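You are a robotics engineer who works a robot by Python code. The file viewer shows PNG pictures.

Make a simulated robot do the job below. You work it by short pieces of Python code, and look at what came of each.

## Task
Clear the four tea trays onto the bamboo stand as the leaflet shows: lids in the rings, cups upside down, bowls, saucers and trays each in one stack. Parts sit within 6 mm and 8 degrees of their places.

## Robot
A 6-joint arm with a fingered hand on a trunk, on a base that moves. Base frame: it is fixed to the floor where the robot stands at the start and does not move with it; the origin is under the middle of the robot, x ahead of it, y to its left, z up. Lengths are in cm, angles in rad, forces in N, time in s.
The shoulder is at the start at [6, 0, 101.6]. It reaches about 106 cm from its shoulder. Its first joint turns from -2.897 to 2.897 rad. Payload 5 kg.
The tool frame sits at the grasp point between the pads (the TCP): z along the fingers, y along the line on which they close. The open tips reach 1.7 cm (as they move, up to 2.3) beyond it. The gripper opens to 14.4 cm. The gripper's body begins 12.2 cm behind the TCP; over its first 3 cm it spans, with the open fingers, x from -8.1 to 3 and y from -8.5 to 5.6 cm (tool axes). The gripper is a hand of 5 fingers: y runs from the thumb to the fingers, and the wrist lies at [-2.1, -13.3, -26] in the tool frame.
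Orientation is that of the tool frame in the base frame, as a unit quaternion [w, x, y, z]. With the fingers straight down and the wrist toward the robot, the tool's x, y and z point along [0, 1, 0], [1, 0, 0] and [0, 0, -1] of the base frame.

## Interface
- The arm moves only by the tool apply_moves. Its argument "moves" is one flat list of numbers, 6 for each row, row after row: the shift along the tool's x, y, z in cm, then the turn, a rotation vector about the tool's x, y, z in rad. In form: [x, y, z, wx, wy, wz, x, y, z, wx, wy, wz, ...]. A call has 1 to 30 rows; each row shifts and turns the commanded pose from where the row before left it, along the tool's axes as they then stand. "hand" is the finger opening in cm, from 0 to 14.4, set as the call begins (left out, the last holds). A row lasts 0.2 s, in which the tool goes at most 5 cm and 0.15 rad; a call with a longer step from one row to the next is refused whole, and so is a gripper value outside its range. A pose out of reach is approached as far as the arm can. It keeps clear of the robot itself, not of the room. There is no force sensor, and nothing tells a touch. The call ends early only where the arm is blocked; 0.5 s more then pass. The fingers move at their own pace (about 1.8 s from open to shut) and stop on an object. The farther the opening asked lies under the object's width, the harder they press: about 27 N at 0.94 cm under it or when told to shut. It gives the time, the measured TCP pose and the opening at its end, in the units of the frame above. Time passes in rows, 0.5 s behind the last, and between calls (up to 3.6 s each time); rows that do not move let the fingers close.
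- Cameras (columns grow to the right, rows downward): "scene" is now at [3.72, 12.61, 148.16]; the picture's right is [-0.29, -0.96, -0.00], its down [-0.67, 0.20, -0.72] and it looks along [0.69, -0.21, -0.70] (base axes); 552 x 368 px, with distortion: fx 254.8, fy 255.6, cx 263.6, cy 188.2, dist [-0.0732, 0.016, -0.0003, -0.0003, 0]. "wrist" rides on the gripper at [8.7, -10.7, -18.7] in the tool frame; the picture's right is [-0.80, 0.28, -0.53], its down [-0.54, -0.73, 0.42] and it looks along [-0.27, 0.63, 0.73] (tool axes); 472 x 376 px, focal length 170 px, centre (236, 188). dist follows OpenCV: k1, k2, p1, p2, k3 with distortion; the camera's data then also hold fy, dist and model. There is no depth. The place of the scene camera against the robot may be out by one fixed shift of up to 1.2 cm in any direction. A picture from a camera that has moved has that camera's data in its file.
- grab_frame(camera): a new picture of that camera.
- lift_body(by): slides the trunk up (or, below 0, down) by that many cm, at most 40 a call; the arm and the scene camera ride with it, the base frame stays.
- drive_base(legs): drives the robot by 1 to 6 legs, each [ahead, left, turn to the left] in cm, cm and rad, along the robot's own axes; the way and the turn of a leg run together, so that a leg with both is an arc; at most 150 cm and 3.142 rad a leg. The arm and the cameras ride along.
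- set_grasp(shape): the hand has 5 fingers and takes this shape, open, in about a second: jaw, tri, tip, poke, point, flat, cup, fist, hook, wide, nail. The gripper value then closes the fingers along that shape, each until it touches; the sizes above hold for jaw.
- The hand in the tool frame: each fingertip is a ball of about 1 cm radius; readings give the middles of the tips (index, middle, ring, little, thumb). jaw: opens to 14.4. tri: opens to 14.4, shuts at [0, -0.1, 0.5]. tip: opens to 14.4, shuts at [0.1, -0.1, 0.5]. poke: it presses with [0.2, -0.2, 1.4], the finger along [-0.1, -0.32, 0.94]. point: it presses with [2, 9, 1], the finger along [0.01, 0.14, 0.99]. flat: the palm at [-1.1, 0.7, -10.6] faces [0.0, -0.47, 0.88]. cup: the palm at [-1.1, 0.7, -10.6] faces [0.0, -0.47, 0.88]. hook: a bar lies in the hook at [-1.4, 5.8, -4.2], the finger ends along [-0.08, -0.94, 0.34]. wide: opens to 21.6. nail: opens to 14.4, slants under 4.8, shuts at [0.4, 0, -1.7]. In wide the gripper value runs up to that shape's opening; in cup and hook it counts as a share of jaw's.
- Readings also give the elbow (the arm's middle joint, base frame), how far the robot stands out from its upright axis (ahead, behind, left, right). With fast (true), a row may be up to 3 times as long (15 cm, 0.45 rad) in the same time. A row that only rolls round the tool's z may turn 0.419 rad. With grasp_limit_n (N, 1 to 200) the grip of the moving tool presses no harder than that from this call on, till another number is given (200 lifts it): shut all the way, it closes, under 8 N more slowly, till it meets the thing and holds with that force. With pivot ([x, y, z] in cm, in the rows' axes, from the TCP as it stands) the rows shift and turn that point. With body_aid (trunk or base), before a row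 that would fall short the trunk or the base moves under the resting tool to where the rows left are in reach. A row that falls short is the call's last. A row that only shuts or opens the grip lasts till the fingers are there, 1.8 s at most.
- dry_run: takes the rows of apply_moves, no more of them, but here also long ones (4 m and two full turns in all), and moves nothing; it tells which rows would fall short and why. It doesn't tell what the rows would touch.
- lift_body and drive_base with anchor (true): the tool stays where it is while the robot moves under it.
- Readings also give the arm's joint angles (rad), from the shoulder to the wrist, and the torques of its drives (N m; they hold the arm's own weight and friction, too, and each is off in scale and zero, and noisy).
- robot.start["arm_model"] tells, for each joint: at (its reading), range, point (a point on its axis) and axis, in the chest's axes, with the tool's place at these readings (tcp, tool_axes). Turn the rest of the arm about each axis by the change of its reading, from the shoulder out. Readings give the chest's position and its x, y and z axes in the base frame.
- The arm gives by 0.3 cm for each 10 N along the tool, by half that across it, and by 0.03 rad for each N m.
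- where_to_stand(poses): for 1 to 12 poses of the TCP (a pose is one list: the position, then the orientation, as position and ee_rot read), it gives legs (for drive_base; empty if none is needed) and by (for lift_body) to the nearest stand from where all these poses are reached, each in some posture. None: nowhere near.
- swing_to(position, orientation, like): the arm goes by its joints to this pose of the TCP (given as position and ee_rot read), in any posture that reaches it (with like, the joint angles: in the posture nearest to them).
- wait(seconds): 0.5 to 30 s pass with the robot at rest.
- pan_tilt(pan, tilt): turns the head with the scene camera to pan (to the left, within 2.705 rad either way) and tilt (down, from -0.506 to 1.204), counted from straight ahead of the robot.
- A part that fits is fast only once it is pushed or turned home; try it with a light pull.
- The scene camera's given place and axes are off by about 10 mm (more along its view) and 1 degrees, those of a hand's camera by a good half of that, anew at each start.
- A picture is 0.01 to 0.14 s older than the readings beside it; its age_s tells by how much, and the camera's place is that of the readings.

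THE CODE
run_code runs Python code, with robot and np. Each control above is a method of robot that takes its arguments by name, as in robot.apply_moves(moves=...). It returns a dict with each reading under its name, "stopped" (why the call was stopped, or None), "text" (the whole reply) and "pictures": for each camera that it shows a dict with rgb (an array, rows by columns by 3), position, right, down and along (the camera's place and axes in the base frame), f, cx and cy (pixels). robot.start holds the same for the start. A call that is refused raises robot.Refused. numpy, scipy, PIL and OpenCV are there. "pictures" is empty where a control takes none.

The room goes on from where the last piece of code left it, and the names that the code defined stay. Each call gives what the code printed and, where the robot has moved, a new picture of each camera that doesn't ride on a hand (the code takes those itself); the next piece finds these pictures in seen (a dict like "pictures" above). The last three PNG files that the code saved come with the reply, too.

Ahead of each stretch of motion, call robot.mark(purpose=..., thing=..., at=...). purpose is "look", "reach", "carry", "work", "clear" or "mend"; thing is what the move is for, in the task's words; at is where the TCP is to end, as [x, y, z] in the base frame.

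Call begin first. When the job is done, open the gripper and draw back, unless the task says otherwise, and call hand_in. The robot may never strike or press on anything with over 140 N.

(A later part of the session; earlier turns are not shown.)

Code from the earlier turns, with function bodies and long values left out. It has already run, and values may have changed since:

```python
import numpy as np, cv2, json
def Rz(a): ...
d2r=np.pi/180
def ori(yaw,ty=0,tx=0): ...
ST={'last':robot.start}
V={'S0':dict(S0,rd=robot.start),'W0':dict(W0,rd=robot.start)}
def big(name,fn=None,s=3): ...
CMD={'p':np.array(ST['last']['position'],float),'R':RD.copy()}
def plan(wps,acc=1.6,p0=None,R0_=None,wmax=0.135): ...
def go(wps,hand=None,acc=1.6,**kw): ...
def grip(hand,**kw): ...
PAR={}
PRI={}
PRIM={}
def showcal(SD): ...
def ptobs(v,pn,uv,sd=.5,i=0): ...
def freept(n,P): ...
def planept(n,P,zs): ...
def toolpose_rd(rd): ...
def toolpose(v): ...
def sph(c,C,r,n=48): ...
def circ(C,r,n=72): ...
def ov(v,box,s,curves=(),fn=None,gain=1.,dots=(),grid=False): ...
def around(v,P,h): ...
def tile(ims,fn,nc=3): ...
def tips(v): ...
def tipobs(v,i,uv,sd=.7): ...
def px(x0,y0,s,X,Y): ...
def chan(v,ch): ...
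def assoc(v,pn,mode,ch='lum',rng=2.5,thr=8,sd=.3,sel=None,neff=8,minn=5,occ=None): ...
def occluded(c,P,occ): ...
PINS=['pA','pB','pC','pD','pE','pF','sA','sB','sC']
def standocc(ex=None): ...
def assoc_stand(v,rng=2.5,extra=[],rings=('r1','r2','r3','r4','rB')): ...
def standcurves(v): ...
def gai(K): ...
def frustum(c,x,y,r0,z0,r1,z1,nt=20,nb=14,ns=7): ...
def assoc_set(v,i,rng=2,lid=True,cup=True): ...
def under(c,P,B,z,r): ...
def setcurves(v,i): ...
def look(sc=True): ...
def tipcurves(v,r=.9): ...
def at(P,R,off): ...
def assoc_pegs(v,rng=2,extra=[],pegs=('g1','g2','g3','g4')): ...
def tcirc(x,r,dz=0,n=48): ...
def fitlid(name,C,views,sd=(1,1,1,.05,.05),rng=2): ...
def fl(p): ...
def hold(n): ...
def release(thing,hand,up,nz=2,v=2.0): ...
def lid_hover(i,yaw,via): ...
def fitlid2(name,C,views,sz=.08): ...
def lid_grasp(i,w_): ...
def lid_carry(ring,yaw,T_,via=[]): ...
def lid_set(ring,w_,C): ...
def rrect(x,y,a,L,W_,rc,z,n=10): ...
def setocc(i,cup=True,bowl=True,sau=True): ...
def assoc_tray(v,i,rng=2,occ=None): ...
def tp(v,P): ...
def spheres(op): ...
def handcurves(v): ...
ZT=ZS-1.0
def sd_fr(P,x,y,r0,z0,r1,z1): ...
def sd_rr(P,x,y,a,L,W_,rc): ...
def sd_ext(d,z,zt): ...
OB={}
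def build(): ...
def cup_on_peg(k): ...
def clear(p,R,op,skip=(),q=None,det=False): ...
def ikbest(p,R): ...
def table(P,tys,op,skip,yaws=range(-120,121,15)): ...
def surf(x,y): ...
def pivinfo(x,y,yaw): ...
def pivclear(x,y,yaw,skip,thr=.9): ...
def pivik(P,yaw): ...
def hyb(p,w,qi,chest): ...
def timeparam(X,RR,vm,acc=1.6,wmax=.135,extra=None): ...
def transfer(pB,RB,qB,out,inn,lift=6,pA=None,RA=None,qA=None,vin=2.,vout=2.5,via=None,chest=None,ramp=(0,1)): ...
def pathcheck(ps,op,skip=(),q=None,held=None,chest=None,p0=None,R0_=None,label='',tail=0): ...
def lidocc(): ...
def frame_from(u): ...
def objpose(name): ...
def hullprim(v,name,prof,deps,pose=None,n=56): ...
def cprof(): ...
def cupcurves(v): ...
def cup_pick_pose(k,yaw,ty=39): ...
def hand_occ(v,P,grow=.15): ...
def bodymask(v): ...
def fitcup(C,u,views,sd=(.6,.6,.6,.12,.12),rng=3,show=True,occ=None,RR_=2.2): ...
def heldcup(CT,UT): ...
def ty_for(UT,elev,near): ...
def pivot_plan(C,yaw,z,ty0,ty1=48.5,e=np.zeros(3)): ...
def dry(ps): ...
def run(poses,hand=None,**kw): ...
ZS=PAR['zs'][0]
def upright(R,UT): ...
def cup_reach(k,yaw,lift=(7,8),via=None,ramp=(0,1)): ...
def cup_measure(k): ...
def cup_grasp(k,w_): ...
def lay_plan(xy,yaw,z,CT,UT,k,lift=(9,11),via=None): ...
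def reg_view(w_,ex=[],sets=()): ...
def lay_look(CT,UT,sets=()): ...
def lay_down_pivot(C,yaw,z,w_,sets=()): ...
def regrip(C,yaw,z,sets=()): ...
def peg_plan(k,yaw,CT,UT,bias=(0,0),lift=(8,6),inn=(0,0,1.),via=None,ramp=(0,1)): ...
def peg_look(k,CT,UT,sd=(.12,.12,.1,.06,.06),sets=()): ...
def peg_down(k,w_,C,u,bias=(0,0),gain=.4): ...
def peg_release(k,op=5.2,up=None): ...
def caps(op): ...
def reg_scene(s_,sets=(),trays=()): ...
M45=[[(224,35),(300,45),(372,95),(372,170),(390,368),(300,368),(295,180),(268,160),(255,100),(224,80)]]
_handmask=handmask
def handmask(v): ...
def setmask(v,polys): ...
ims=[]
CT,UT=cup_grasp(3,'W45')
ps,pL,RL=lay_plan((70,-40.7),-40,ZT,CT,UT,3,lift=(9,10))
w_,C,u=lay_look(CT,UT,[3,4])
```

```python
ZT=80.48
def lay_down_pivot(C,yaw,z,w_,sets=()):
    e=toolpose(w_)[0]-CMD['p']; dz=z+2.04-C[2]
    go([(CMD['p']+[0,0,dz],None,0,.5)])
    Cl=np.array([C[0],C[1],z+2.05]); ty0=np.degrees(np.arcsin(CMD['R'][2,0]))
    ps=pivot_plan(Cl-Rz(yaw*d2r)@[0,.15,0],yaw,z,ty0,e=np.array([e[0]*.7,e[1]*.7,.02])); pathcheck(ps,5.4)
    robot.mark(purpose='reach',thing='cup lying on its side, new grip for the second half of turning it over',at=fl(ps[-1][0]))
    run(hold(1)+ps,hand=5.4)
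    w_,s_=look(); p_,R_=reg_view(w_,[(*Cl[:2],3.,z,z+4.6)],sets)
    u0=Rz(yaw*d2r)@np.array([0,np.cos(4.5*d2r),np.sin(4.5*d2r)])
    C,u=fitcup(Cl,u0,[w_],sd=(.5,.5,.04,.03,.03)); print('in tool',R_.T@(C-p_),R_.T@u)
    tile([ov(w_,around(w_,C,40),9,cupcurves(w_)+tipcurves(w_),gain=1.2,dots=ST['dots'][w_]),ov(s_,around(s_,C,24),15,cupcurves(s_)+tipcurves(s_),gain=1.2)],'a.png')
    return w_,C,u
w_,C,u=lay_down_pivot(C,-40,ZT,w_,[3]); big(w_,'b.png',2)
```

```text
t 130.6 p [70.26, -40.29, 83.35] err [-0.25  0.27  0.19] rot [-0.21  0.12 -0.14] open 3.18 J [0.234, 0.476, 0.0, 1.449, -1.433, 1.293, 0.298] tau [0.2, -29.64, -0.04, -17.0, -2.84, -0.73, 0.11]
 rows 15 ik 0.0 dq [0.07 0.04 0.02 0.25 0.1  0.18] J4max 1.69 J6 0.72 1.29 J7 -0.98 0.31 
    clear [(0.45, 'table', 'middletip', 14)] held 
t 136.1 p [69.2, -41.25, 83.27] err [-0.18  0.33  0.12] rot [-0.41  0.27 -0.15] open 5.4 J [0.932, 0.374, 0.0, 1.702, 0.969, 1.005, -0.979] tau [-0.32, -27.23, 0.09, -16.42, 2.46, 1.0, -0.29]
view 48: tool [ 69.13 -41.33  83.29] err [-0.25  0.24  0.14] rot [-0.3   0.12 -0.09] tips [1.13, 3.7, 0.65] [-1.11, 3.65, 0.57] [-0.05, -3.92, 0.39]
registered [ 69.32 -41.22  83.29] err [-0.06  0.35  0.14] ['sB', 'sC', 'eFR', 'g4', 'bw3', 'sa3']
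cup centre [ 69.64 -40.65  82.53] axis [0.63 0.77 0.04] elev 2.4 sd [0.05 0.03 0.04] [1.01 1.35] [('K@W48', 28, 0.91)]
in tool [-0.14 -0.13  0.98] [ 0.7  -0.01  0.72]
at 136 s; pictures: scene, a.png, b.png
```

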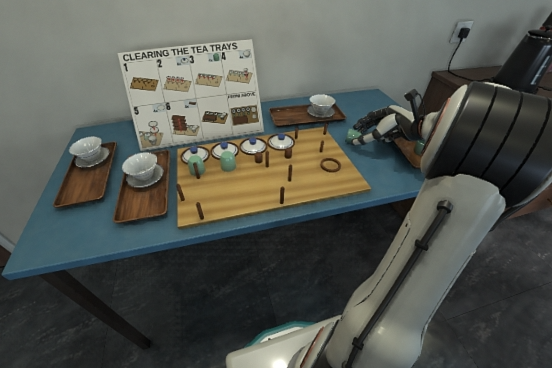

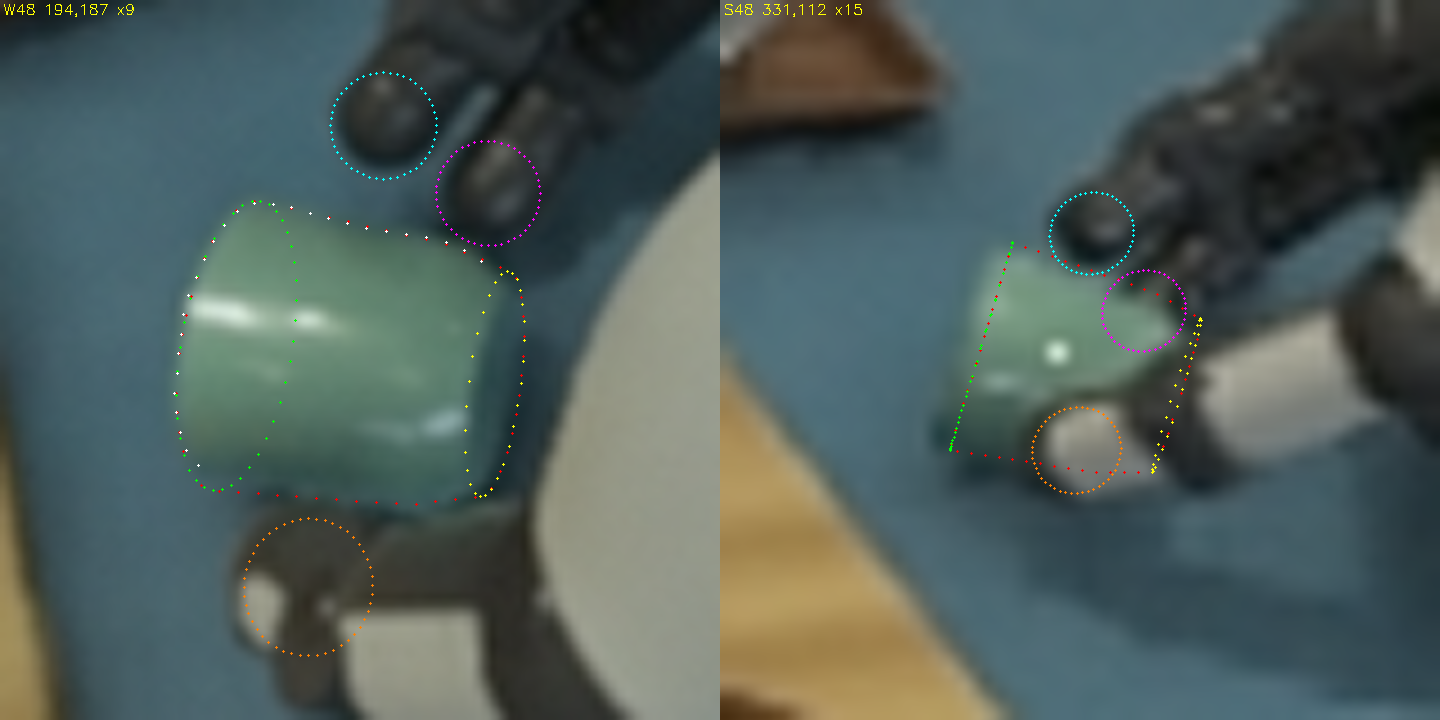

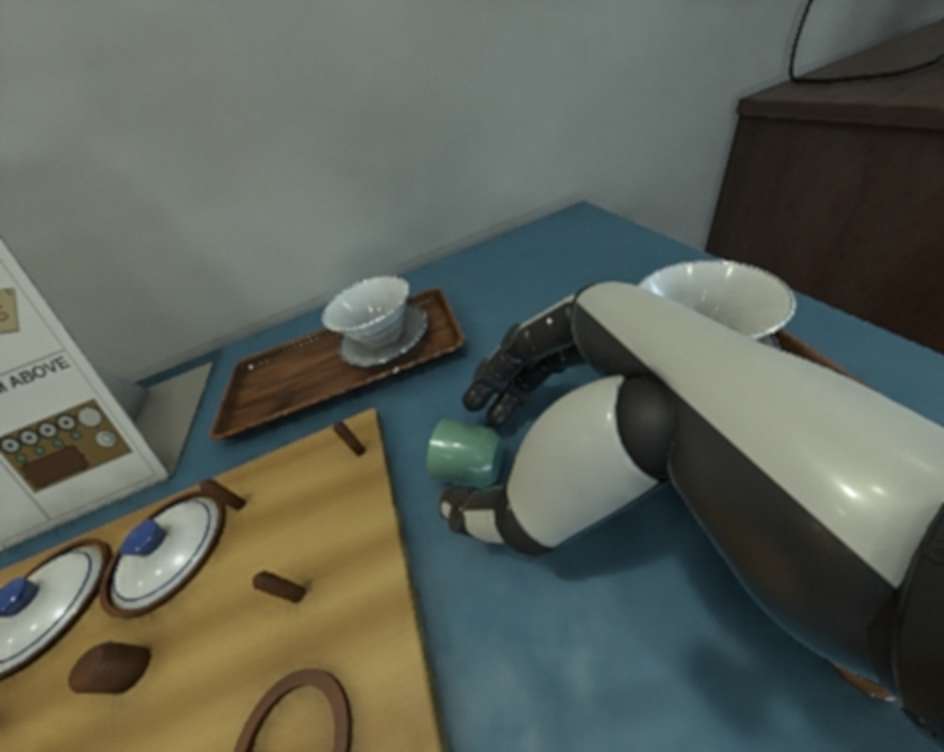

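```python
def regrip(C,yaw,z,sets=()):
    r=grip(2.0,grasp_limit_n=8); assert 3.1<r['opening']<4.4
    w_,s_=look(); p_,R_=reg_view(w_,[(*C[:2],3.,z,z+4.6)],sets)
    u0=Rz(yaw*d2r)@np.array([0,np.cos(3*d2r),np.sin(3*d2r)])
    C,u=fitcup([C[0],C[1],z+2.1],u0,[w_],sd=(.3,.3,.03,.015,.015))
    CT,UT=R_.T@(C-p_),R_.T@u; print('in tool',CT,UT)
    tile([ov(w_,around(w_,C,40),7,cupcurves(w_)+tipcurves(w_),gain=1.2,dots=ST['dots'][w_]),ov(s_,around(s_,C,20),14,cupcurves(s_)+tipcurves(s_),gain=1.2)],'b.png')
    return CT,UT
ZT=80.43
CT,UT=regrip(C,-40,ZT,[3])
EB=np.array([-.05,.25,.05])
ps,pG,RG=peg_plan(3,-2,CT,UT,bias=(.2,.1),inn=(.1,.1,2.5),lift=(9,6))
```

```text
t 137.6 p [69.18, -41.22, 83.31] err [-0.2   0.36  0.16] rot [-0.41  0.27 -0.15] open 2.91 J [0.932, 0.372, 0.0, 1.702, 0.97, 1.005, -0.979] tau [-0.03, -26.15, 0.03, -16.08, 2.12, 1.05, -0.28]
Traceback (most recent call last):
  File "code67", line 11, in <module>
    CT,UT=regrip(C,-40,ZT,[3])
          ~~~~~~^^^^^^^^^^^^^^
  File "code67", line 3, in regrip
    r=grip(2.0,grasp_limit_n=8); assert 3.1<r['opening']<4.4
                                        ^^^^^^^^^^^^^^^^^^^^
AssertionError
at 138 s; pictures: scene
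```

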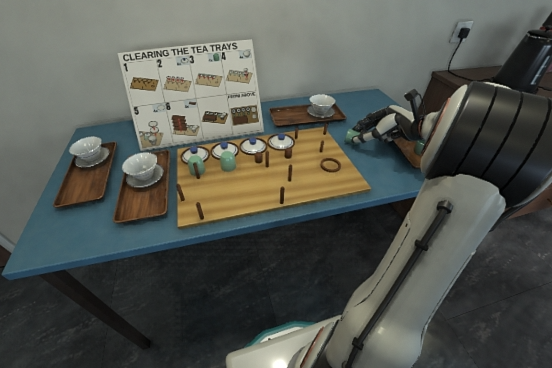

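```python
w_,s_=look(); p_,R_=reg_view(w_,[(*C[:2],3.,ZT,ZT+4.6)],[3])
u0=Rz(-40*d2r)@np.array([0,np.cos(3*d2r),np.sin(3*d2r)])
C2,u2=fitcup([C[0],C[1],ZT+2.1],u0,[w_],sd=(.3,.3,.03,.03,.03))
CT,UT=R_.T@(C2-p_),R_.T@u2; print('in tool',CT,UT)
for t in tips(w_)[[0,1,4]]:
    d=t-C2; s=d@u2; rad=d-s*u2; print('along',round(s,2),'radial',round(np.linalg.norm(rad),2),'up',round(rad[2],2))
tile([ov(w_,around(w_,C2,40),9,cupcurves(w_)+tipcurves(w_),gain=1.2,dots=ST['dots'][w_]),ov(s_,around(s_,C2,20),18,cupcurves(s_)+tipcurves(s_),gain=1.2)],'b.png')
```

```text
view 49: tool [ 69.12 -41.3   83.33] err [-0.26  0.28  0.18] rot [-0.3  0.1 -0.1] tips [1.2, 2.22, 0.51] [-1.23, 2.56, 0.58] [0.07, -2.68, 0.44]
registered [ 69.29 -41.18  83.33] err [-0.08  0.4   0.18] ['rB', 'sB', 'sC', 'eFR', 'g4', 'bw3', 'sa3']
cup centre [ 69.57 -40.42  82.53] axis [0.66 0.75 0.04] elev 2.3 sd [0.04 0.03 0.03] [1.11 1.39] [('K@W49', 21, 0.95)]
in tool [-0.09 -0.28  1.1 ] [0.7  0.02 0.72]
along 0.53 radial 2.83 up 1.34
along -1.1 radial 2.91 up -0.45
along -0.42 radial 2.46 up 0.57
at 138 s; pictures: b.png
```

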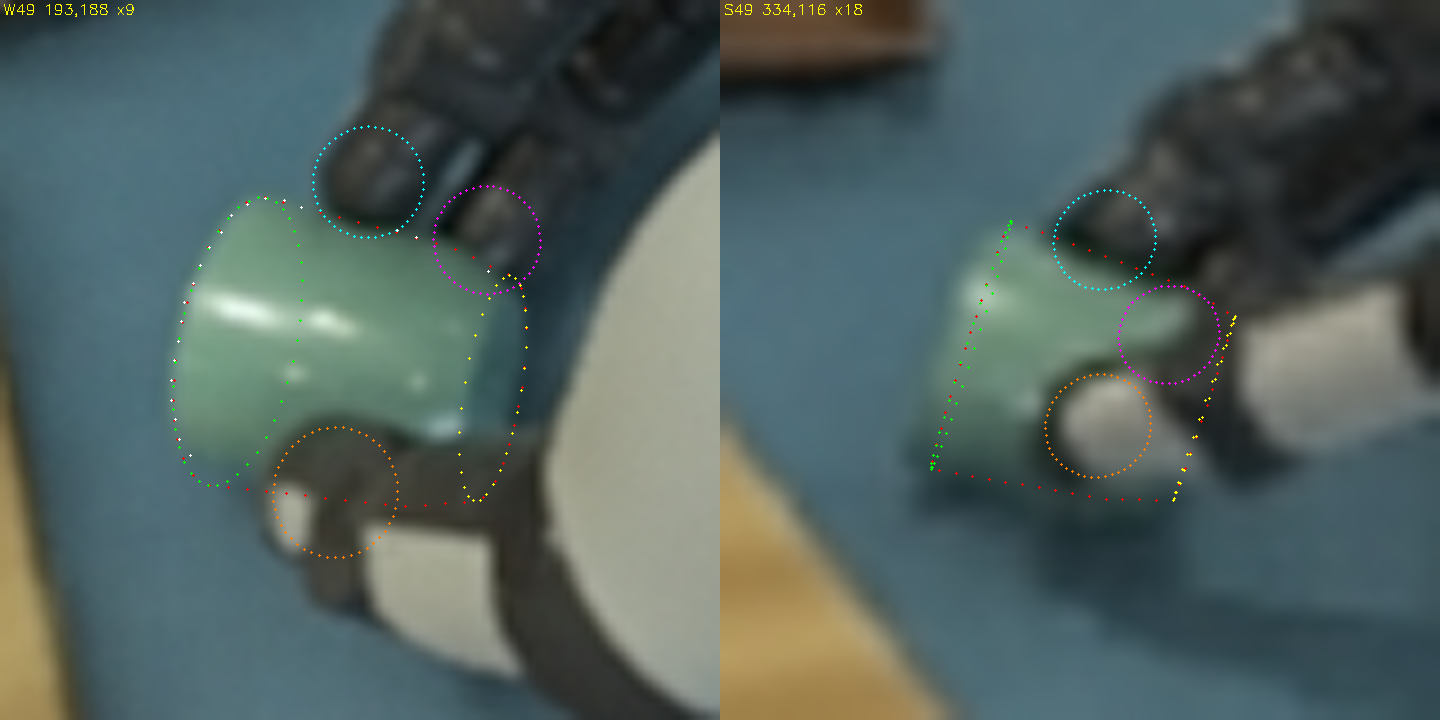

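```python
def edgeline(a,b,z): 
    t=np.linspace(0,1,200)[:,None]; return np.c_[PAR[a]+t*(PAR[b]-PAR[a]),np.full(200,z)]
reg_view('W31',[(55.6,5.3,3,ZS,ZS+4.6)],[2])
ims=[]
for v in('W28','W31','W39'):
    ims.append(ov(v,around(v,[*(PAR['FL']+[0,-4]),81],40),7,[edgeline('FL','FR',z)[:70:2] for z in(ZS,ZS-.8,ZS-1.2,ZS-1.6)],gain=1.6))
tile(ims,'a.png')
# cup from both cameras, height free
reg_scene('S49',(1,2,3),(1,2,3)); setmask('S49',[[(365,95),(552,60),(552,368),(330,368),(365,150)]])
C3_,u3_=fitcup([C[0],C[1],ZT+2.0],u0,['W49','S49'],sd=(.5,.5,.5,.02,.02))
reg_scene('S48',(1,2,3),(1,2,3)); setmask('S48',[[(365,95),(552,60),(552,368),(330,368),(365,150)]])
C3_,u3_=fitcup([C[0],C[1],ZT+2.0],u0,['W48','S48'],sd=(.5,.5,.5,.02,.02))
```

```text
registered [55.4   5.72 84.18] err [-13.97  47.29   1.03] ['rB', 'pA', 'pB', 'pE', 'pF', 'eBL', 'eFL', 'bw2', 'sa2']
S49 [-0.06 -0.05  0.  ] ['rB', 'pA', 'pD', 'pE', 'pF', 'sA', 'sC', 'eFR', 'eBR', 'eBL', 'eFL', 'g3', 'g4', 'bw1', 'sa1', 'bw2', 'sa2', 'bw3', 'sa3', 'tr1', 'tr2', 'tr3']
cup centre [ 70.06 -40.4   82.06] axis [0.68 0.73 0.04] elev 2.6 sd [0.07 0.02 0.06] [0.84 0.96] [('K@W49', 24, 1.16), ('K@S49', 27, 1.32)]
S48 [-0.07 -0.05  0.01] ['rB', 'pA', 'pD', 'pE', 'pF', 'sA', 'sC', 'eFR', 'eBR', 'eBL', 'eFL', 'g3', 'g4', 'bw1', 'sa1', 'bw2', 'sa2', 'bw3', 'sa3', 'tr1', 'tr2', 'tr3']
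cup centre [ 70.15 -40.63  81.99] axis [0.65 0.76 0.03] elev 1.7 sd [0.06 0.02 0.05] [0.78 0.89] [('K@W48', 31, 1.05), ('K@S48', 31, 1.37)]
at 138 s; pictures: a.png
```

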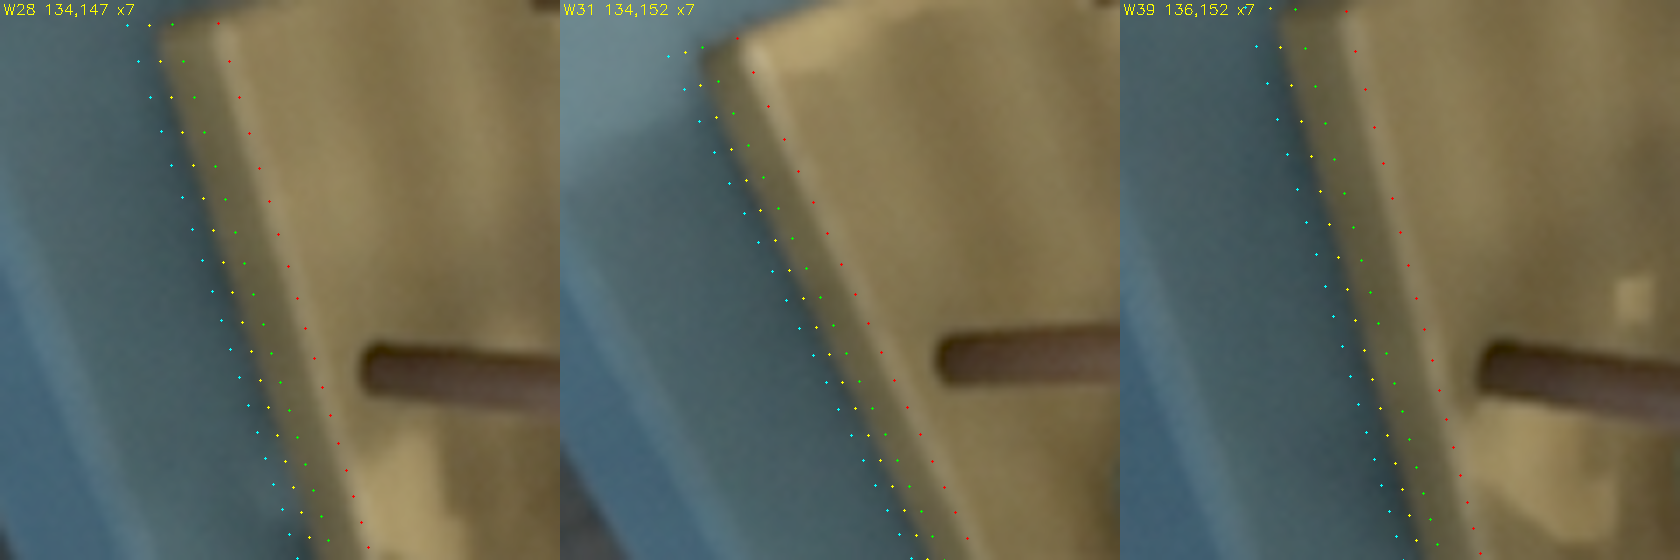

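```python
ZT=80.2; PAR['th'][:]=1.15; PRI['th']=(np.array([1.2]),np.array([.05]))
C,u=fitcup([69.85,-40.42,ZT+2.05],u0,['W49'],sd=(.4,.4,.02,.02,.02))
p_,R_=toolpose('W49'); d=at(C,R_,[0,.1,.86])-p_; print(d)
ps=hold(1)+plan([(CMD['p']+d,None,0,.6)]); e=p_-CMD['p']; pathcheck([(p+e,R) for p,R in ps],5.,p0=p_,R0_=R_)
robot.mark(purpose='mend',thing='cup lying on its side, lower grip',at=fl(CMD['p']+d))
run(ps,hand=4.8)
CT,UT=regrip(C,-41,ZT,[3])
EB=np.array([-.05,.25,.05])
ps,pG,RG=peg_plan(3,-2,CT,UT,bias=(.2,.1),inn=(.1,.1,2.5),lift=(9,6))
```

```text
cup centre [ 69.82 -40.38  82.25] axis [0.66 0.75 0.05] elev 2.9 sd [0.04 0.02 0.02] [0.86 1.01] [('K@W49', 22, 0.85)]
[ 0.04  0.37 -0.51]
 rows 3 ik 0.0 dq [0.   0.01 0.01 0.01 0.01 0.01] J4max 1.71 J6 1.0 1.01 J7 -0.99 -0.98 
    clear [(0.4, 'table', 'middletip', 2)] held 
t 139.4 p [69.37, -40.83, 82.82] err [-0.04  0.38  0.18] rot [-0.17  0.26 -0.08] open 4.72 J [0.927, 0.374, 0.0, 1.719, 0.988, 0.995, -0.995] tau [0.36, -26.78, -0.02, -16.99, 2.29, 1.13, -0.24]
t 140.5 p [69.37, -40.84, 82.82] err [-0.04  0.37  0.18] rot [-0.31  0.2  -0.03] open 3.42 J [0.927, 0.374, 0.0, 1.719, 0.988, 0.995, -0.995] tau [0.16, -26.8, -0.05, -16.76, 2.4, 1.16, -0.27]
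view 50: tool [ 69.35 -40.85  82.67] err [-0.06  0.35  0.03] rot [-0.29  0.16 -0.08] tips [1.21, 2.76, 0.59] [-1.16, 2.72, 0.63] [-0.01, -2.71, 0.34]
registered [ 69.38 -40.83  82.7 ] err [-0.04  0.37  0.06] ['rB', 'sB', 'sC', 'eFR', 'g4', 'bw3', 'sa3']
cup centre [ 69.76 -40.42  82.3 ] axis [0.66 0.75 0.05] elev 2.7 sd [0.04 0.02 0.03] [0.73 0.79] [('K@W50', 22, 1.3)]
in tool [0.07 0.03 0.69] [0.7  0.02 0.71]
 rows 18 ik 0.0 dq [0.12 0.05 0.06 0.18 0.02 0.09] J4max 1.88 J6 1.0 1.22 J7 -1.0 0.28 
    clear [(0.57, 'pD', 'thumbtip', 17), (0.76, 'table', 'middletip', 0), (6.11, 'sB', 'middletip', 5), (6.16, 'sC', 'thumbtip', 5)] held (1.55, 'pD', 15)
at 141 s; pictures: scene, b.png
```

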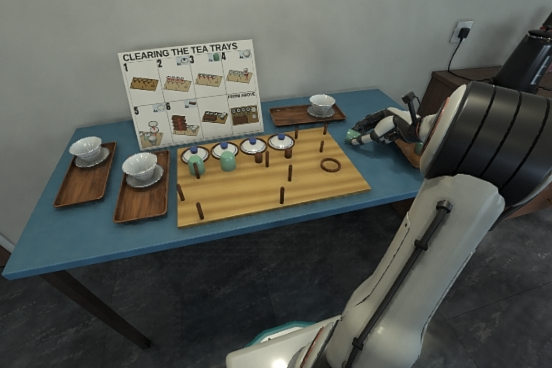

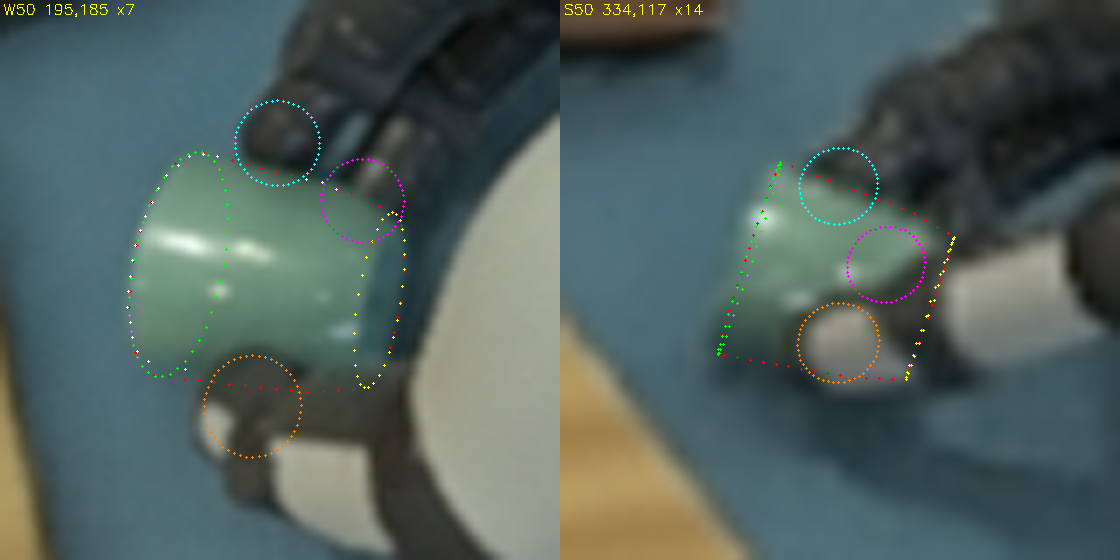

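```python
CT=np.array([-.02,.13,.87])
ps,pG,RG=peg_plan(3,-5,CT,UT,bias=(.1,.15),inn=(.1,.1,2.5),lift=(9,6))
robot.mark(purpose='carry',thing='cup upside down onto its peg',at=fl(pG))
run(ps)
w_,C,u=peg_look(3,CT,UT)
```

```text
rows 18 ik 0.0 dq [0.12 0.05 0.06 0.18 0.02 0.09] J4max 1.85 J6 1.0 1.29 J7 -1.0 0.29 
    clear [(0.76, 'table', 'middletip', 0), (0.96, 'pD', 'thumbtip', 17), (6.09, 'sB', 'middletip', 5), (6.19, 'sC', 'thumbtip', 5)] held (1.49, 'pD', 15)
t 144.6 p [68.42, -6.37, 87.6] err [0.01 0.32 0.12] rot [-0.44  0.15 -0.18] open 3.42 J [-0.358, 0.093, 0.0, 1.841, -1.396, 1.269, 0.284] tau [0.72, -21.03, 0.0, -17.38, -2.58, -0.73, 0.02]
view 51: tool [68.33 -6.28 87.49] err [-0.08  0.41  0.01] rot [-0.39  0.16 -0.1 ] tips [1.21, 2.76, 0.59] [-1.2, 2.72, 0.51] [-0.01, -2.71, 0.34]
registered [68.33 -6.26 87.59] err [-0.08  0.43  0.11] ['pD', 'pE', 'eBR', 'eFL', 'g3']
pred [68.39 -6.9  86.99] [-0.   -0.01 -1.  ]
cup centre [68.35 -6.97 86.94] axis [ 0.08 -0.08 -0.99] elev -83.7 sd [0.05 0.08 0.04] [1.5  1.16] [('K@W51', 29, 1.26)]
in tool [-0.04  0.1   0.95] [0.65 0.11 0.75] mouth - peg [0.2  0.08 3.33]
at 145 s; pictures: scene, a.png
```

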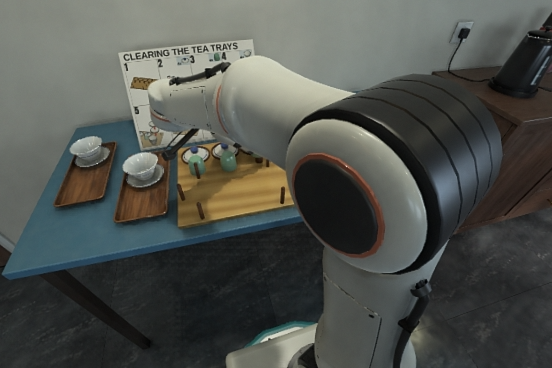

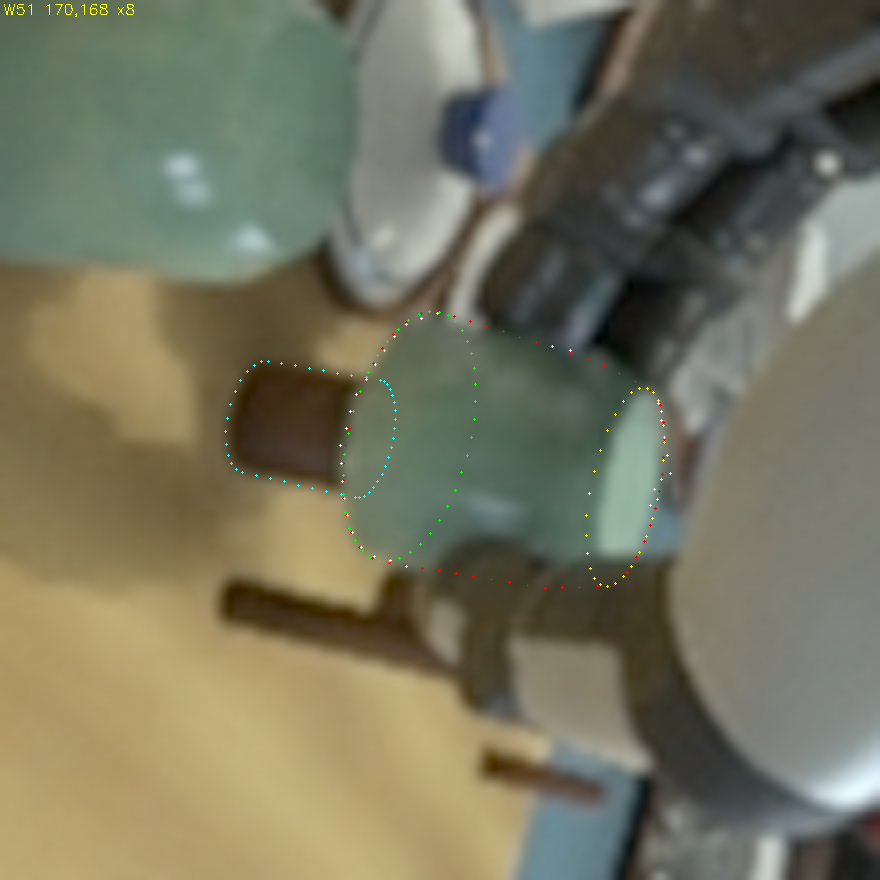

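```python
w_,C,u=peg_down(3,w_,C,u,bias=(-.05,.08),gain=.3)
```

```text
rows 5 ik 0.0 dq [0.01 0.01 0.01 0.03 0.02 0.02] J4max 1.88 J6 1.2 1.27 J7 0.28 0.34 
    clear [(0.38, 'lid3', 'indextip', 4), (1.04, 'pD', 'thumbtip', 1)] held 
t 146.0 p [68.11, -6.3, 84.46] err [-0.23  0.58  0.28] rot [-0.25  0.48 -0.1 ] open 3.42 J [-0.342, 0.115, 0.0, 1.878, -1.367, 1.213, 0.33] tau [0.17, -19.8, -0.11, -16.2, -2.18, -0.7, 0.21]
view 52: tool [68.07 -6.35 84.5 ] err [-0.27  0.53  0.32] rot [-0.23  0.41 -0.12] tips [1.21, 2.76, 0.59] [-1.2, 2.72, 0.51] [-0.01, -2.71, 0.34]
registered [68.1  -6.35 84.45] err [-0.24  0.53  0.27] ['pE', 'eBR']
cup centre [68.11 -7.06 83.79] axis [ 0.04 -0.01 -1.  ] elev -87.7 sd [0.04 0.09 0.04] [1.35 1.  ] [('K@W52', 25, 0.86)]
mouth - peg [-0.12  0.15  0.17]
at 146 s; pictures: scene, a.png
```

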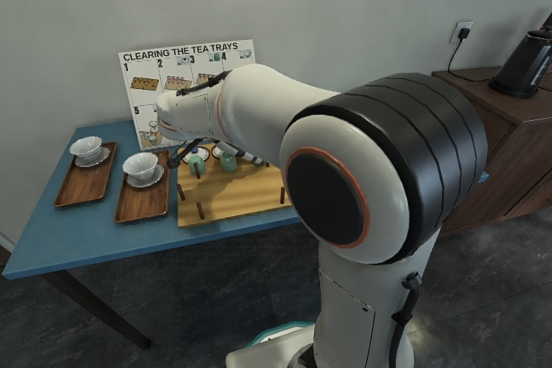

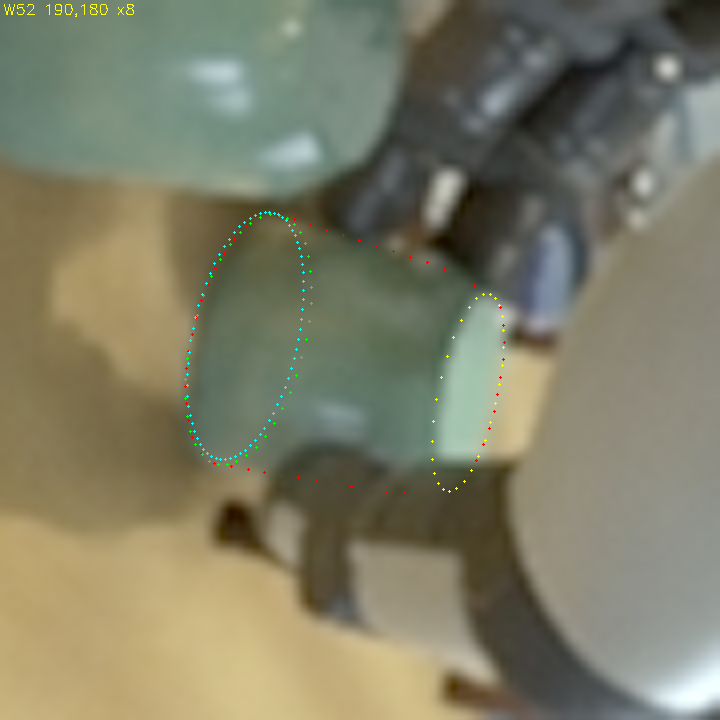

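```python
im1=peg_release(3,4.9,up=[0,.5,4.0])
EB=np.array([-.05,.35,0.])
ps,pP=cup_reach(4,-55,lift=(7,8))
tile([im1],'a.png')
```

```text
rows 5 ik 0.0 dq [0.01 0.01 0.02 0.01 0.02 0.04] J4max 1.88 J6 1.19 1.26 J7 0.23 0.34 
    clear [(-0.04, 'lid3', 'indextip', 0), (0.33, 'pcup3', 'indextip', 1)] held 
t 148.8 p [68.39, -6.17, 88.3] err [0.05 0.21 0.12] rot [-0.18  0.4  -0.07] open 4.75 J [-0.344, 0.093, 0.0, 1.805, -1.34, 1.278, 0.215] tau [0.64, -21.06, -0.1, -17.0, -2.51, -0.84, 0.02]
view 53: tool [68.25 -6.1  88.43] err [-0.09  0.29  0.25] rot [-0.17  0.39 -0.03] tips [1.29, 3.38, 0.53] [-1.22, 3.43, 0.55] [-0.01, -3.47, 0.44]
registered [68.31 -6.02 88.37] err [-0.03  0.36  0.19] ['rB', 'pD', 'pE', 'eBR', 'eFL']
cup centre [68.13 -7.26 83.62] axis [ 0.  0. -1.] elev -89.9 sd [0.02 0.04 0.02] [0.28 0.27] [('K@W53', 50, 1.36)]
off peg centre [-0.19 -0.04]
 rows 17 ik 0.0 dq [0.14 0.07 0.03 0.16 0.02 0.08] J4max 1.8 J6 1.06 1.28 J7 -0.78 0.22 
    clear [(1.88, 'pcup3', 'indextip', 0), (2.27, 'cup4', 'thumbtip', 16), (5.37, 'pD', 'thumbtip', 3), (5.95, 'pE', 'thumbtip', 3)] held
at 149 s; pictures: scene, a.png
```

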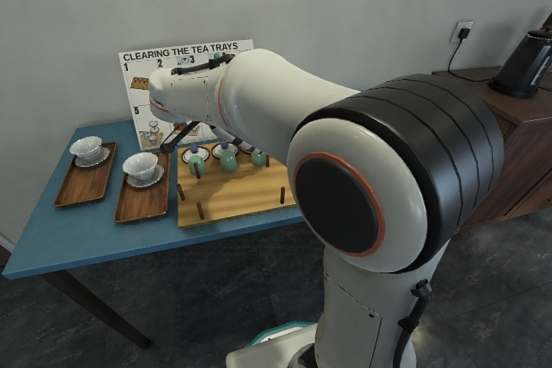

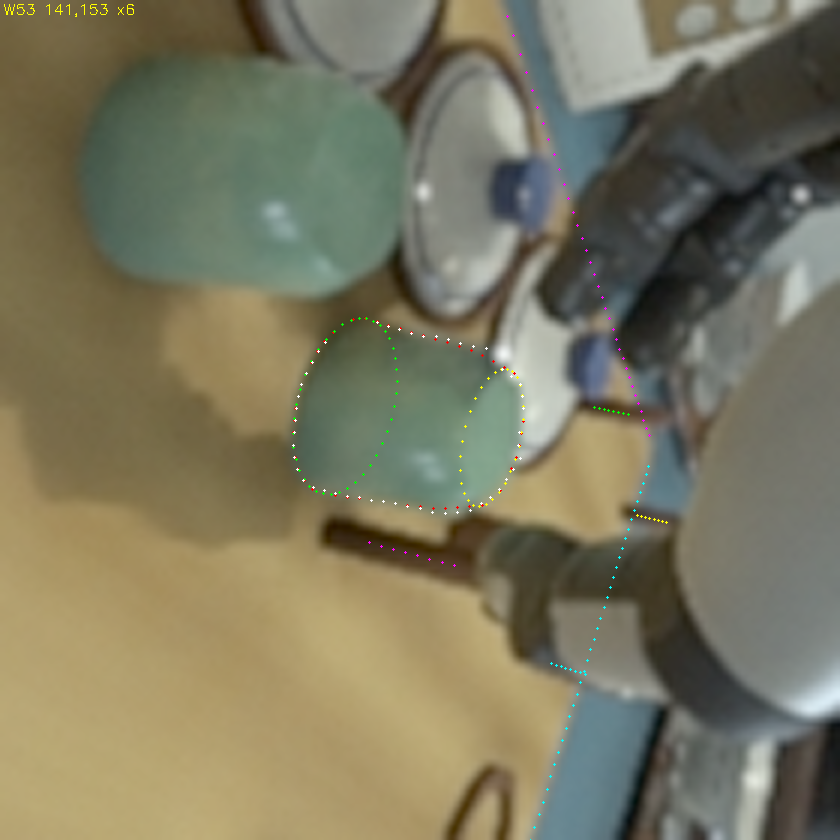

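```python
robot.mark(purpose='reach',thing='cup of the right tray',at=fl(pP))
run(ps,hand=6.4)
w_,im=cup_measure(4)
tile([im],'a.png'); big(w_,'b.png',2)
```

```text
t 153.4 p [55.64, -59.52, 87.81] err [-0.12  0.45  0.1 ] rot [-0.1   0.12  0.06] open 6.15 J [1.215, 0.394, 0.0, 1.477, 0.661, 1.054, -0.778] tau [-0.57, -27.86, -0.09, -18.13, 2.32, 0.18, -0.2]
view 54: tool [ 55.64 -59.41  87.74] err [-0.12  0.56  0.04] rot [-0.03  0.27  0.09] tips [1.29, 4.19, 0.58] [-1.14, 4.2, 0.48] [-0.15, -4.28, 0.46]
C [ 58.01 -58.01] tool err [-0.03  0.48  0.08]
at 153 s; pictures: scene, a.png, b.png
```

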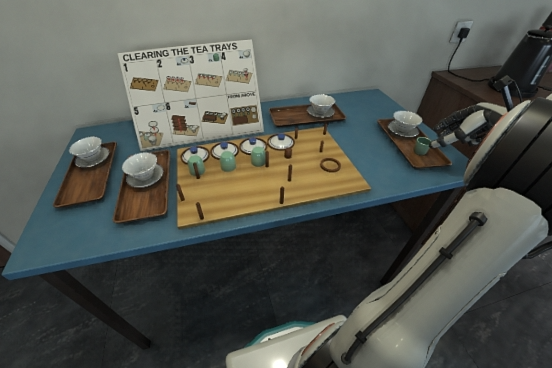

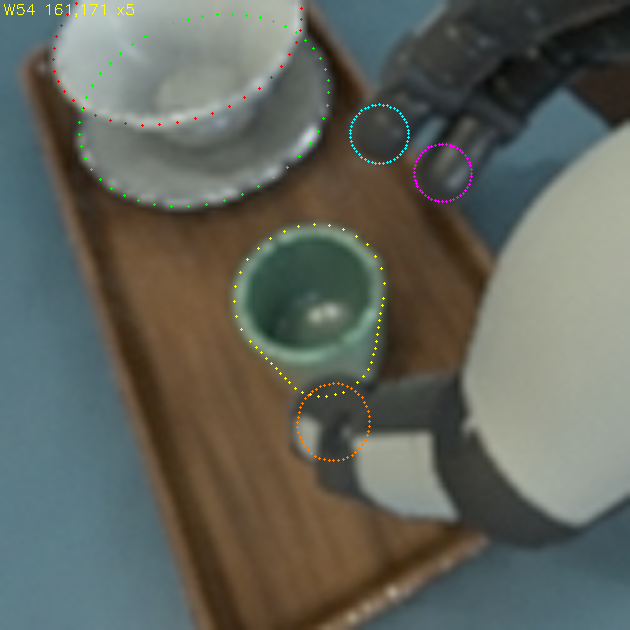

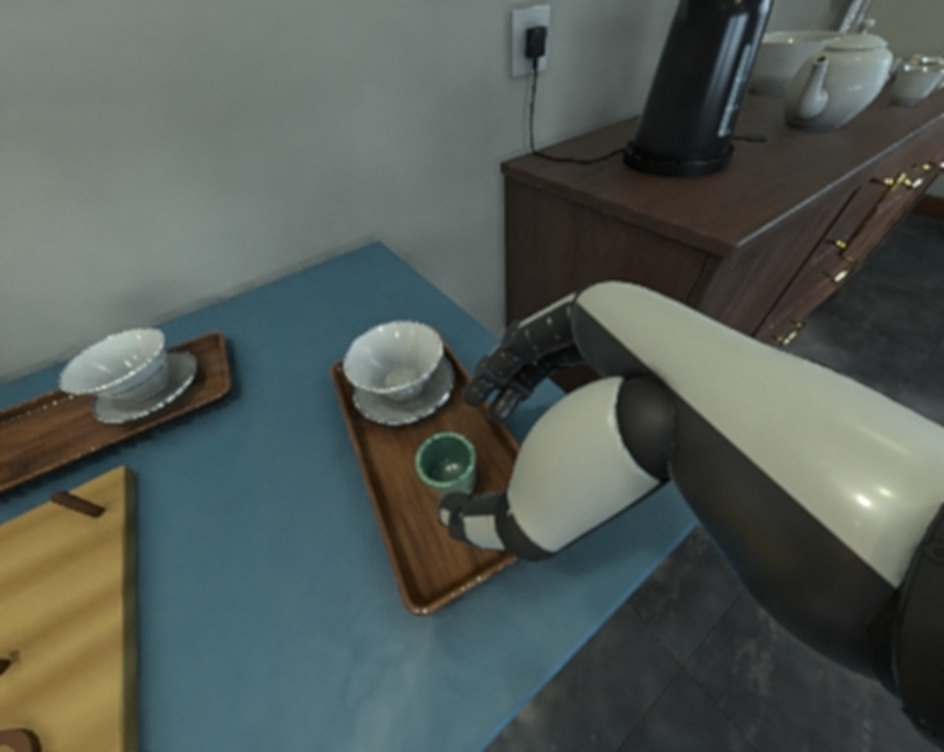

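```python
ZF=80.7
CT,UT=cup_grasp(4,'W54')
def lay_plan(xy,yaw,z,CT,UT,k,lift=(9,11),via=None):
    RL=ori(yaw,ty_for(UT,4,-45)); pL=at([*xy,z+2.07],RL,CT); hov=pL+[0,0,1.0]-EB
    OB.pop(f'cup{k}',None); qL=ikbest(hov,RL)
    ps=transfer(hov,RL,qL,[0,0,2.5],[0,0,2],lift=lift,vin=1.5,via=via)
    pathcheck(ps,4.0,held=heldcup(CT,UT)); return ps,pL,RL
EB=np.array([-.25,.3,.2])
ps,pL,RL=lay_plan((70,-40.5),-40,ZT,CT,UT,4,lift=(9,10))
```

```text
rows 5 ik 0.0 dq [0.01 0.01 0.02 0.03 0.03 0.02] J4max 1.56 J6 0.95 1.05 J7 -0.84 -0.78 
    clear [(0.53, 'tray4', 'middletip', 4), (0.76, 'cup4', 'indextip', 2)] held 
t 154.9 p [57.32, -58.4, 83.48] err [-0.17  0.36  0.19] rot [0.   0.15 0.09] open 6.15 J [1.18, 0.415, 0.0, 1.555, 0.757, 0.956, -0.833] tau [0.53, -27.89, 0.0, -17.37, 2.34, 0.26, -0.28]
t 156.2 p [57.31, -58.42, 83.46] err [-0.18  0.34  0.17] rot [0.   0.15 0.09] open 3.77 J [1.18, 0.415, 0.0, 1.555, 0.757, 0.956, -0.833] tau [0.1, -28.66, -0.06, -17.57, 2.28, 0.29, -0.21]
view 55: tool [ 57.25 -58.4   83.46] err [-0.24  0.35  0.17] rot [-0.08  0.21  0.08] tips [1.28, 2.91, 0.6] [-1.17, 2.61, 0.42] [-0.16, -2.84, 0.38]
cup centre [ 58.06 -58.12  82.81] axis [-0.02  0.02  1.  ] elev 88.5 sd [0.03 0.03 0.02] [0.68 0.59] [('K@W55', 36, 1.66), ('Krim', 48, 0.78)]
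in tool [0.1  0.17 0.95] [ 0.62 -0.03 -0.78]
 rows 16 ik 0.0 dq [0.1  0.03 0.06 0.2  0.03 0.09] J4max 1.56 J6 0.96 1.35 J7 -0.83 0.28 
    clear [(1.0, 'tray4', 'middletip', 0), (1.44, 'table', 'indextip', 15), (3.52, 'bowl4', 'indextip', 2)] held (2.85, 'table', 13)
at 156 s; pictures: scene
```

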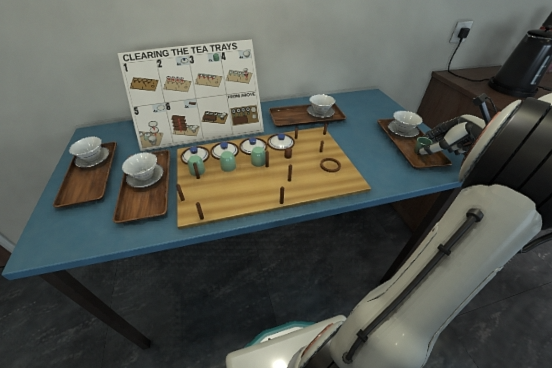

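```python
robot.mark(purpose='carry',thing='cup onto its side beside the stand, first half of turning it over',at=fl(pL))
run(ps)
w_,C,u=lay_look(CT,UT,[3,4])
p_,R_=toolpose(w_); assert np.linalg.norm(C-(p_+R_@CT))<.3 and abs(u[2])<.25
w_,C,u=lay_down_pivot(C,-40,ZT,w_,[3])
```

```text
t 160.6 p [70.37, -39.86, 83.92] err [-0.16  0.35  0.13] rot [ 0.17  0.34 -0.23] open 3.47 J [0.22, 0.487, 0.0, 1.433, -1.459, 1.333, 0.269] tau [0.39, -29.81, 0.04, -16.86, -2.78, -0.7, 0.03]
view 56: tool [ 70.19 -39.98  83.82] err [-0.34  0.23  0.03] rot [ 0.15  0.25 -0.18] tips [1.3, 2.81, 0.6] [-1.17, 2.61, 0.42] [-0.03, -2.96, 0.38]
registered [ 70.31 -39.97  83.85] err [-0.22  0.24  0.06] ['eFR', 'eBR', 'bw3', 'sa3', 'sa4']
pred [ 70.02 -40.56  83.13] [0.62 0.78 0.07]
cup centre [ 69.92 -40.56  82.99] axis [0.64 0.76 0.15] elev 8.7 sd [0.04 0.1  0.06] [1.08 1.4 ] [('K@W56', 11, 1.86), ('Krim', 25, 1.49)]
t 161.5 p [70.35, -40.05, 82.99] err [-0.18  0.16  0.02] rot [ 0.17  0.34 -0.23] open 3.47 J [0.222, 0.494, 0.0, 1.443, -1.464, 1.323, 0.29] tau [0.16, -29.84, -0.06, -16.67, -2.8, -0.65, 0.05]
 rows 15 ik 0.0 dq [0.07 0.05 0.02 0.26 0.1  0.19] J4max 1.69 J6 0.71 1.32 J7 -0.99 0.32 
    clear [(0.45, 'table', 'middletip', 14)] held 
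t 166.6 p [69.72, -41.05, 82.84] err [ 0.06  0.23 -0.03] rot [-0.32  0.2  -0.26] open 5.42 J [0.925, 0.377, 0.0, 1.707, 0.984, 0.993, -0.981] tau [0.43, -27.16, -0.04, -16.97, 2.29, 1.17, -0.22]
view 57: tool [ 69.52 -40.96  82.78] err [-0.15  0.32 -0.09] rot [-0.16  0.21 -0.25] tips [1.21, 3.71, 0.46] [-1.23, 3.7, 0.46] [-0.03, -3.91, 0.42]
registered [ 69.64 -40.99  82.89] err [-0.03  0.29  0.02] ['sB', 'sC', 'eFR', 'g4', 'bw3', 'sa3']
cup centre [ 70.11 -40.83  82.25] axis [0.64 0.77 0.05] elev 2.6 sd [0.05 0.03 0.04] [1.02 1.36] [('K@W57', 29, 1.01)]
in tool [-0.19  0.26  0.75] [ 0.7  -0.01  0.72]
at 167 s; pictures: scene, a.png
```

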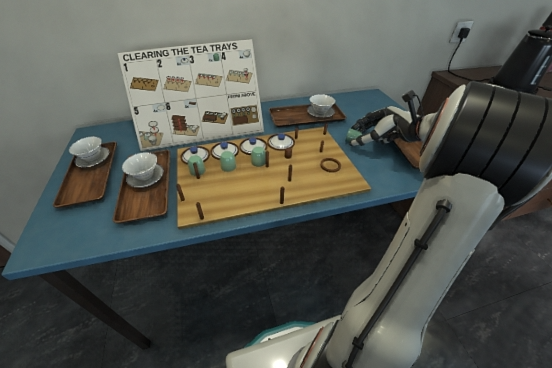

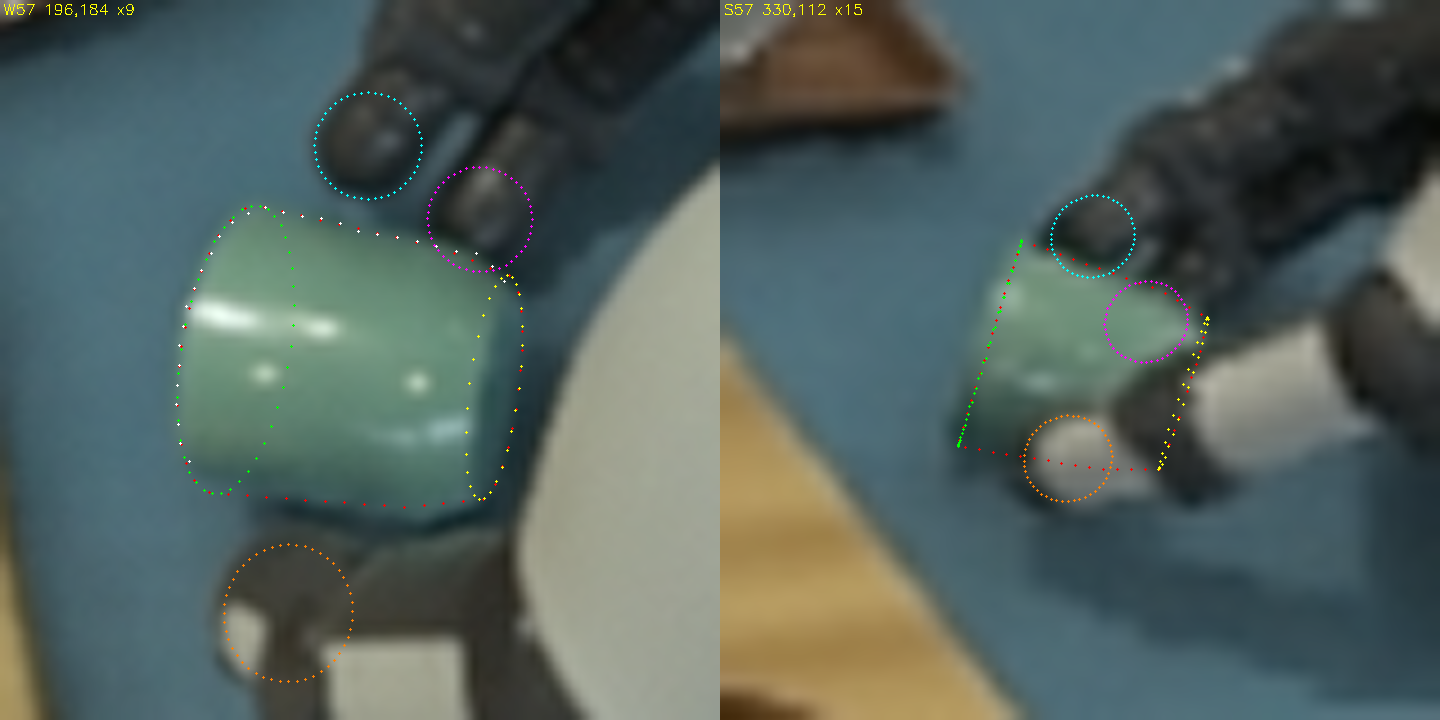

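```python
CT,UT=regrip(C,-40,ZT,[3])
CT=CT+np.array([-.39,.47,.79])*.15
EB=np.array([-.1,.4,.1])
ps,pG,RG=peg_plan(4,10,CT,UT,inn=(0,0,1.5),lift=(9,6))
```

```text
t 167.9 p [69.72, -41.07, 82.87] err [ 0.06  0.21 -0.  ] rot [-0.32  0.2  -0.26] open 3.47 J [0.925, 0.377, 0.0, 1.707, 0.983, 0.993, -0.981] tau [0.24, -26.72, -0.13, -16.49, 2.23, 1.18, -0.29]
view 58: tool [ 69.52 -40.99  82.81] err [-0.15  0.29 -0.06] rot [-0.17  0.21 -0.26] tips [1.17, 2.7, 0.54] [-1.28, 2.74, 0.57] [-0.01, -2.76, 0.45]
registered [ 69.63 -41.02  82.92] err [-0.04  0.26  0.05] ['sB', 'sC', 'eFR', 'g4', 'bw3', 'sa3']
cup centre [ 69.87 -40.62  82.3 ] axis [0.64 0.77 0.05] elev 2.6 sd [0.04 0.02 0.03] [0.71 0.79] [('K@W58', 21, 0.9)]
in tool [-0.16 -0.08  0.76] [ 0.7  -0.01  0.72]
 rows 18 ik 0.0 dq [0.09 0.05 0.07 0.16 0.02 0.08] J4max 2.1 J6 0.69 1.02 J7 -0.98 0.2 
    clear [(0.97, 'table', 'middletip', 0), (2.04, 'g4', 'indextip', 17), (3.78, 'bowl4', 'palm', 1), (6.2, 'sC', 'thumbtip', 8)] held (2.15, 'g4', 15)
at 168 s; pictures: scene, b.png
```

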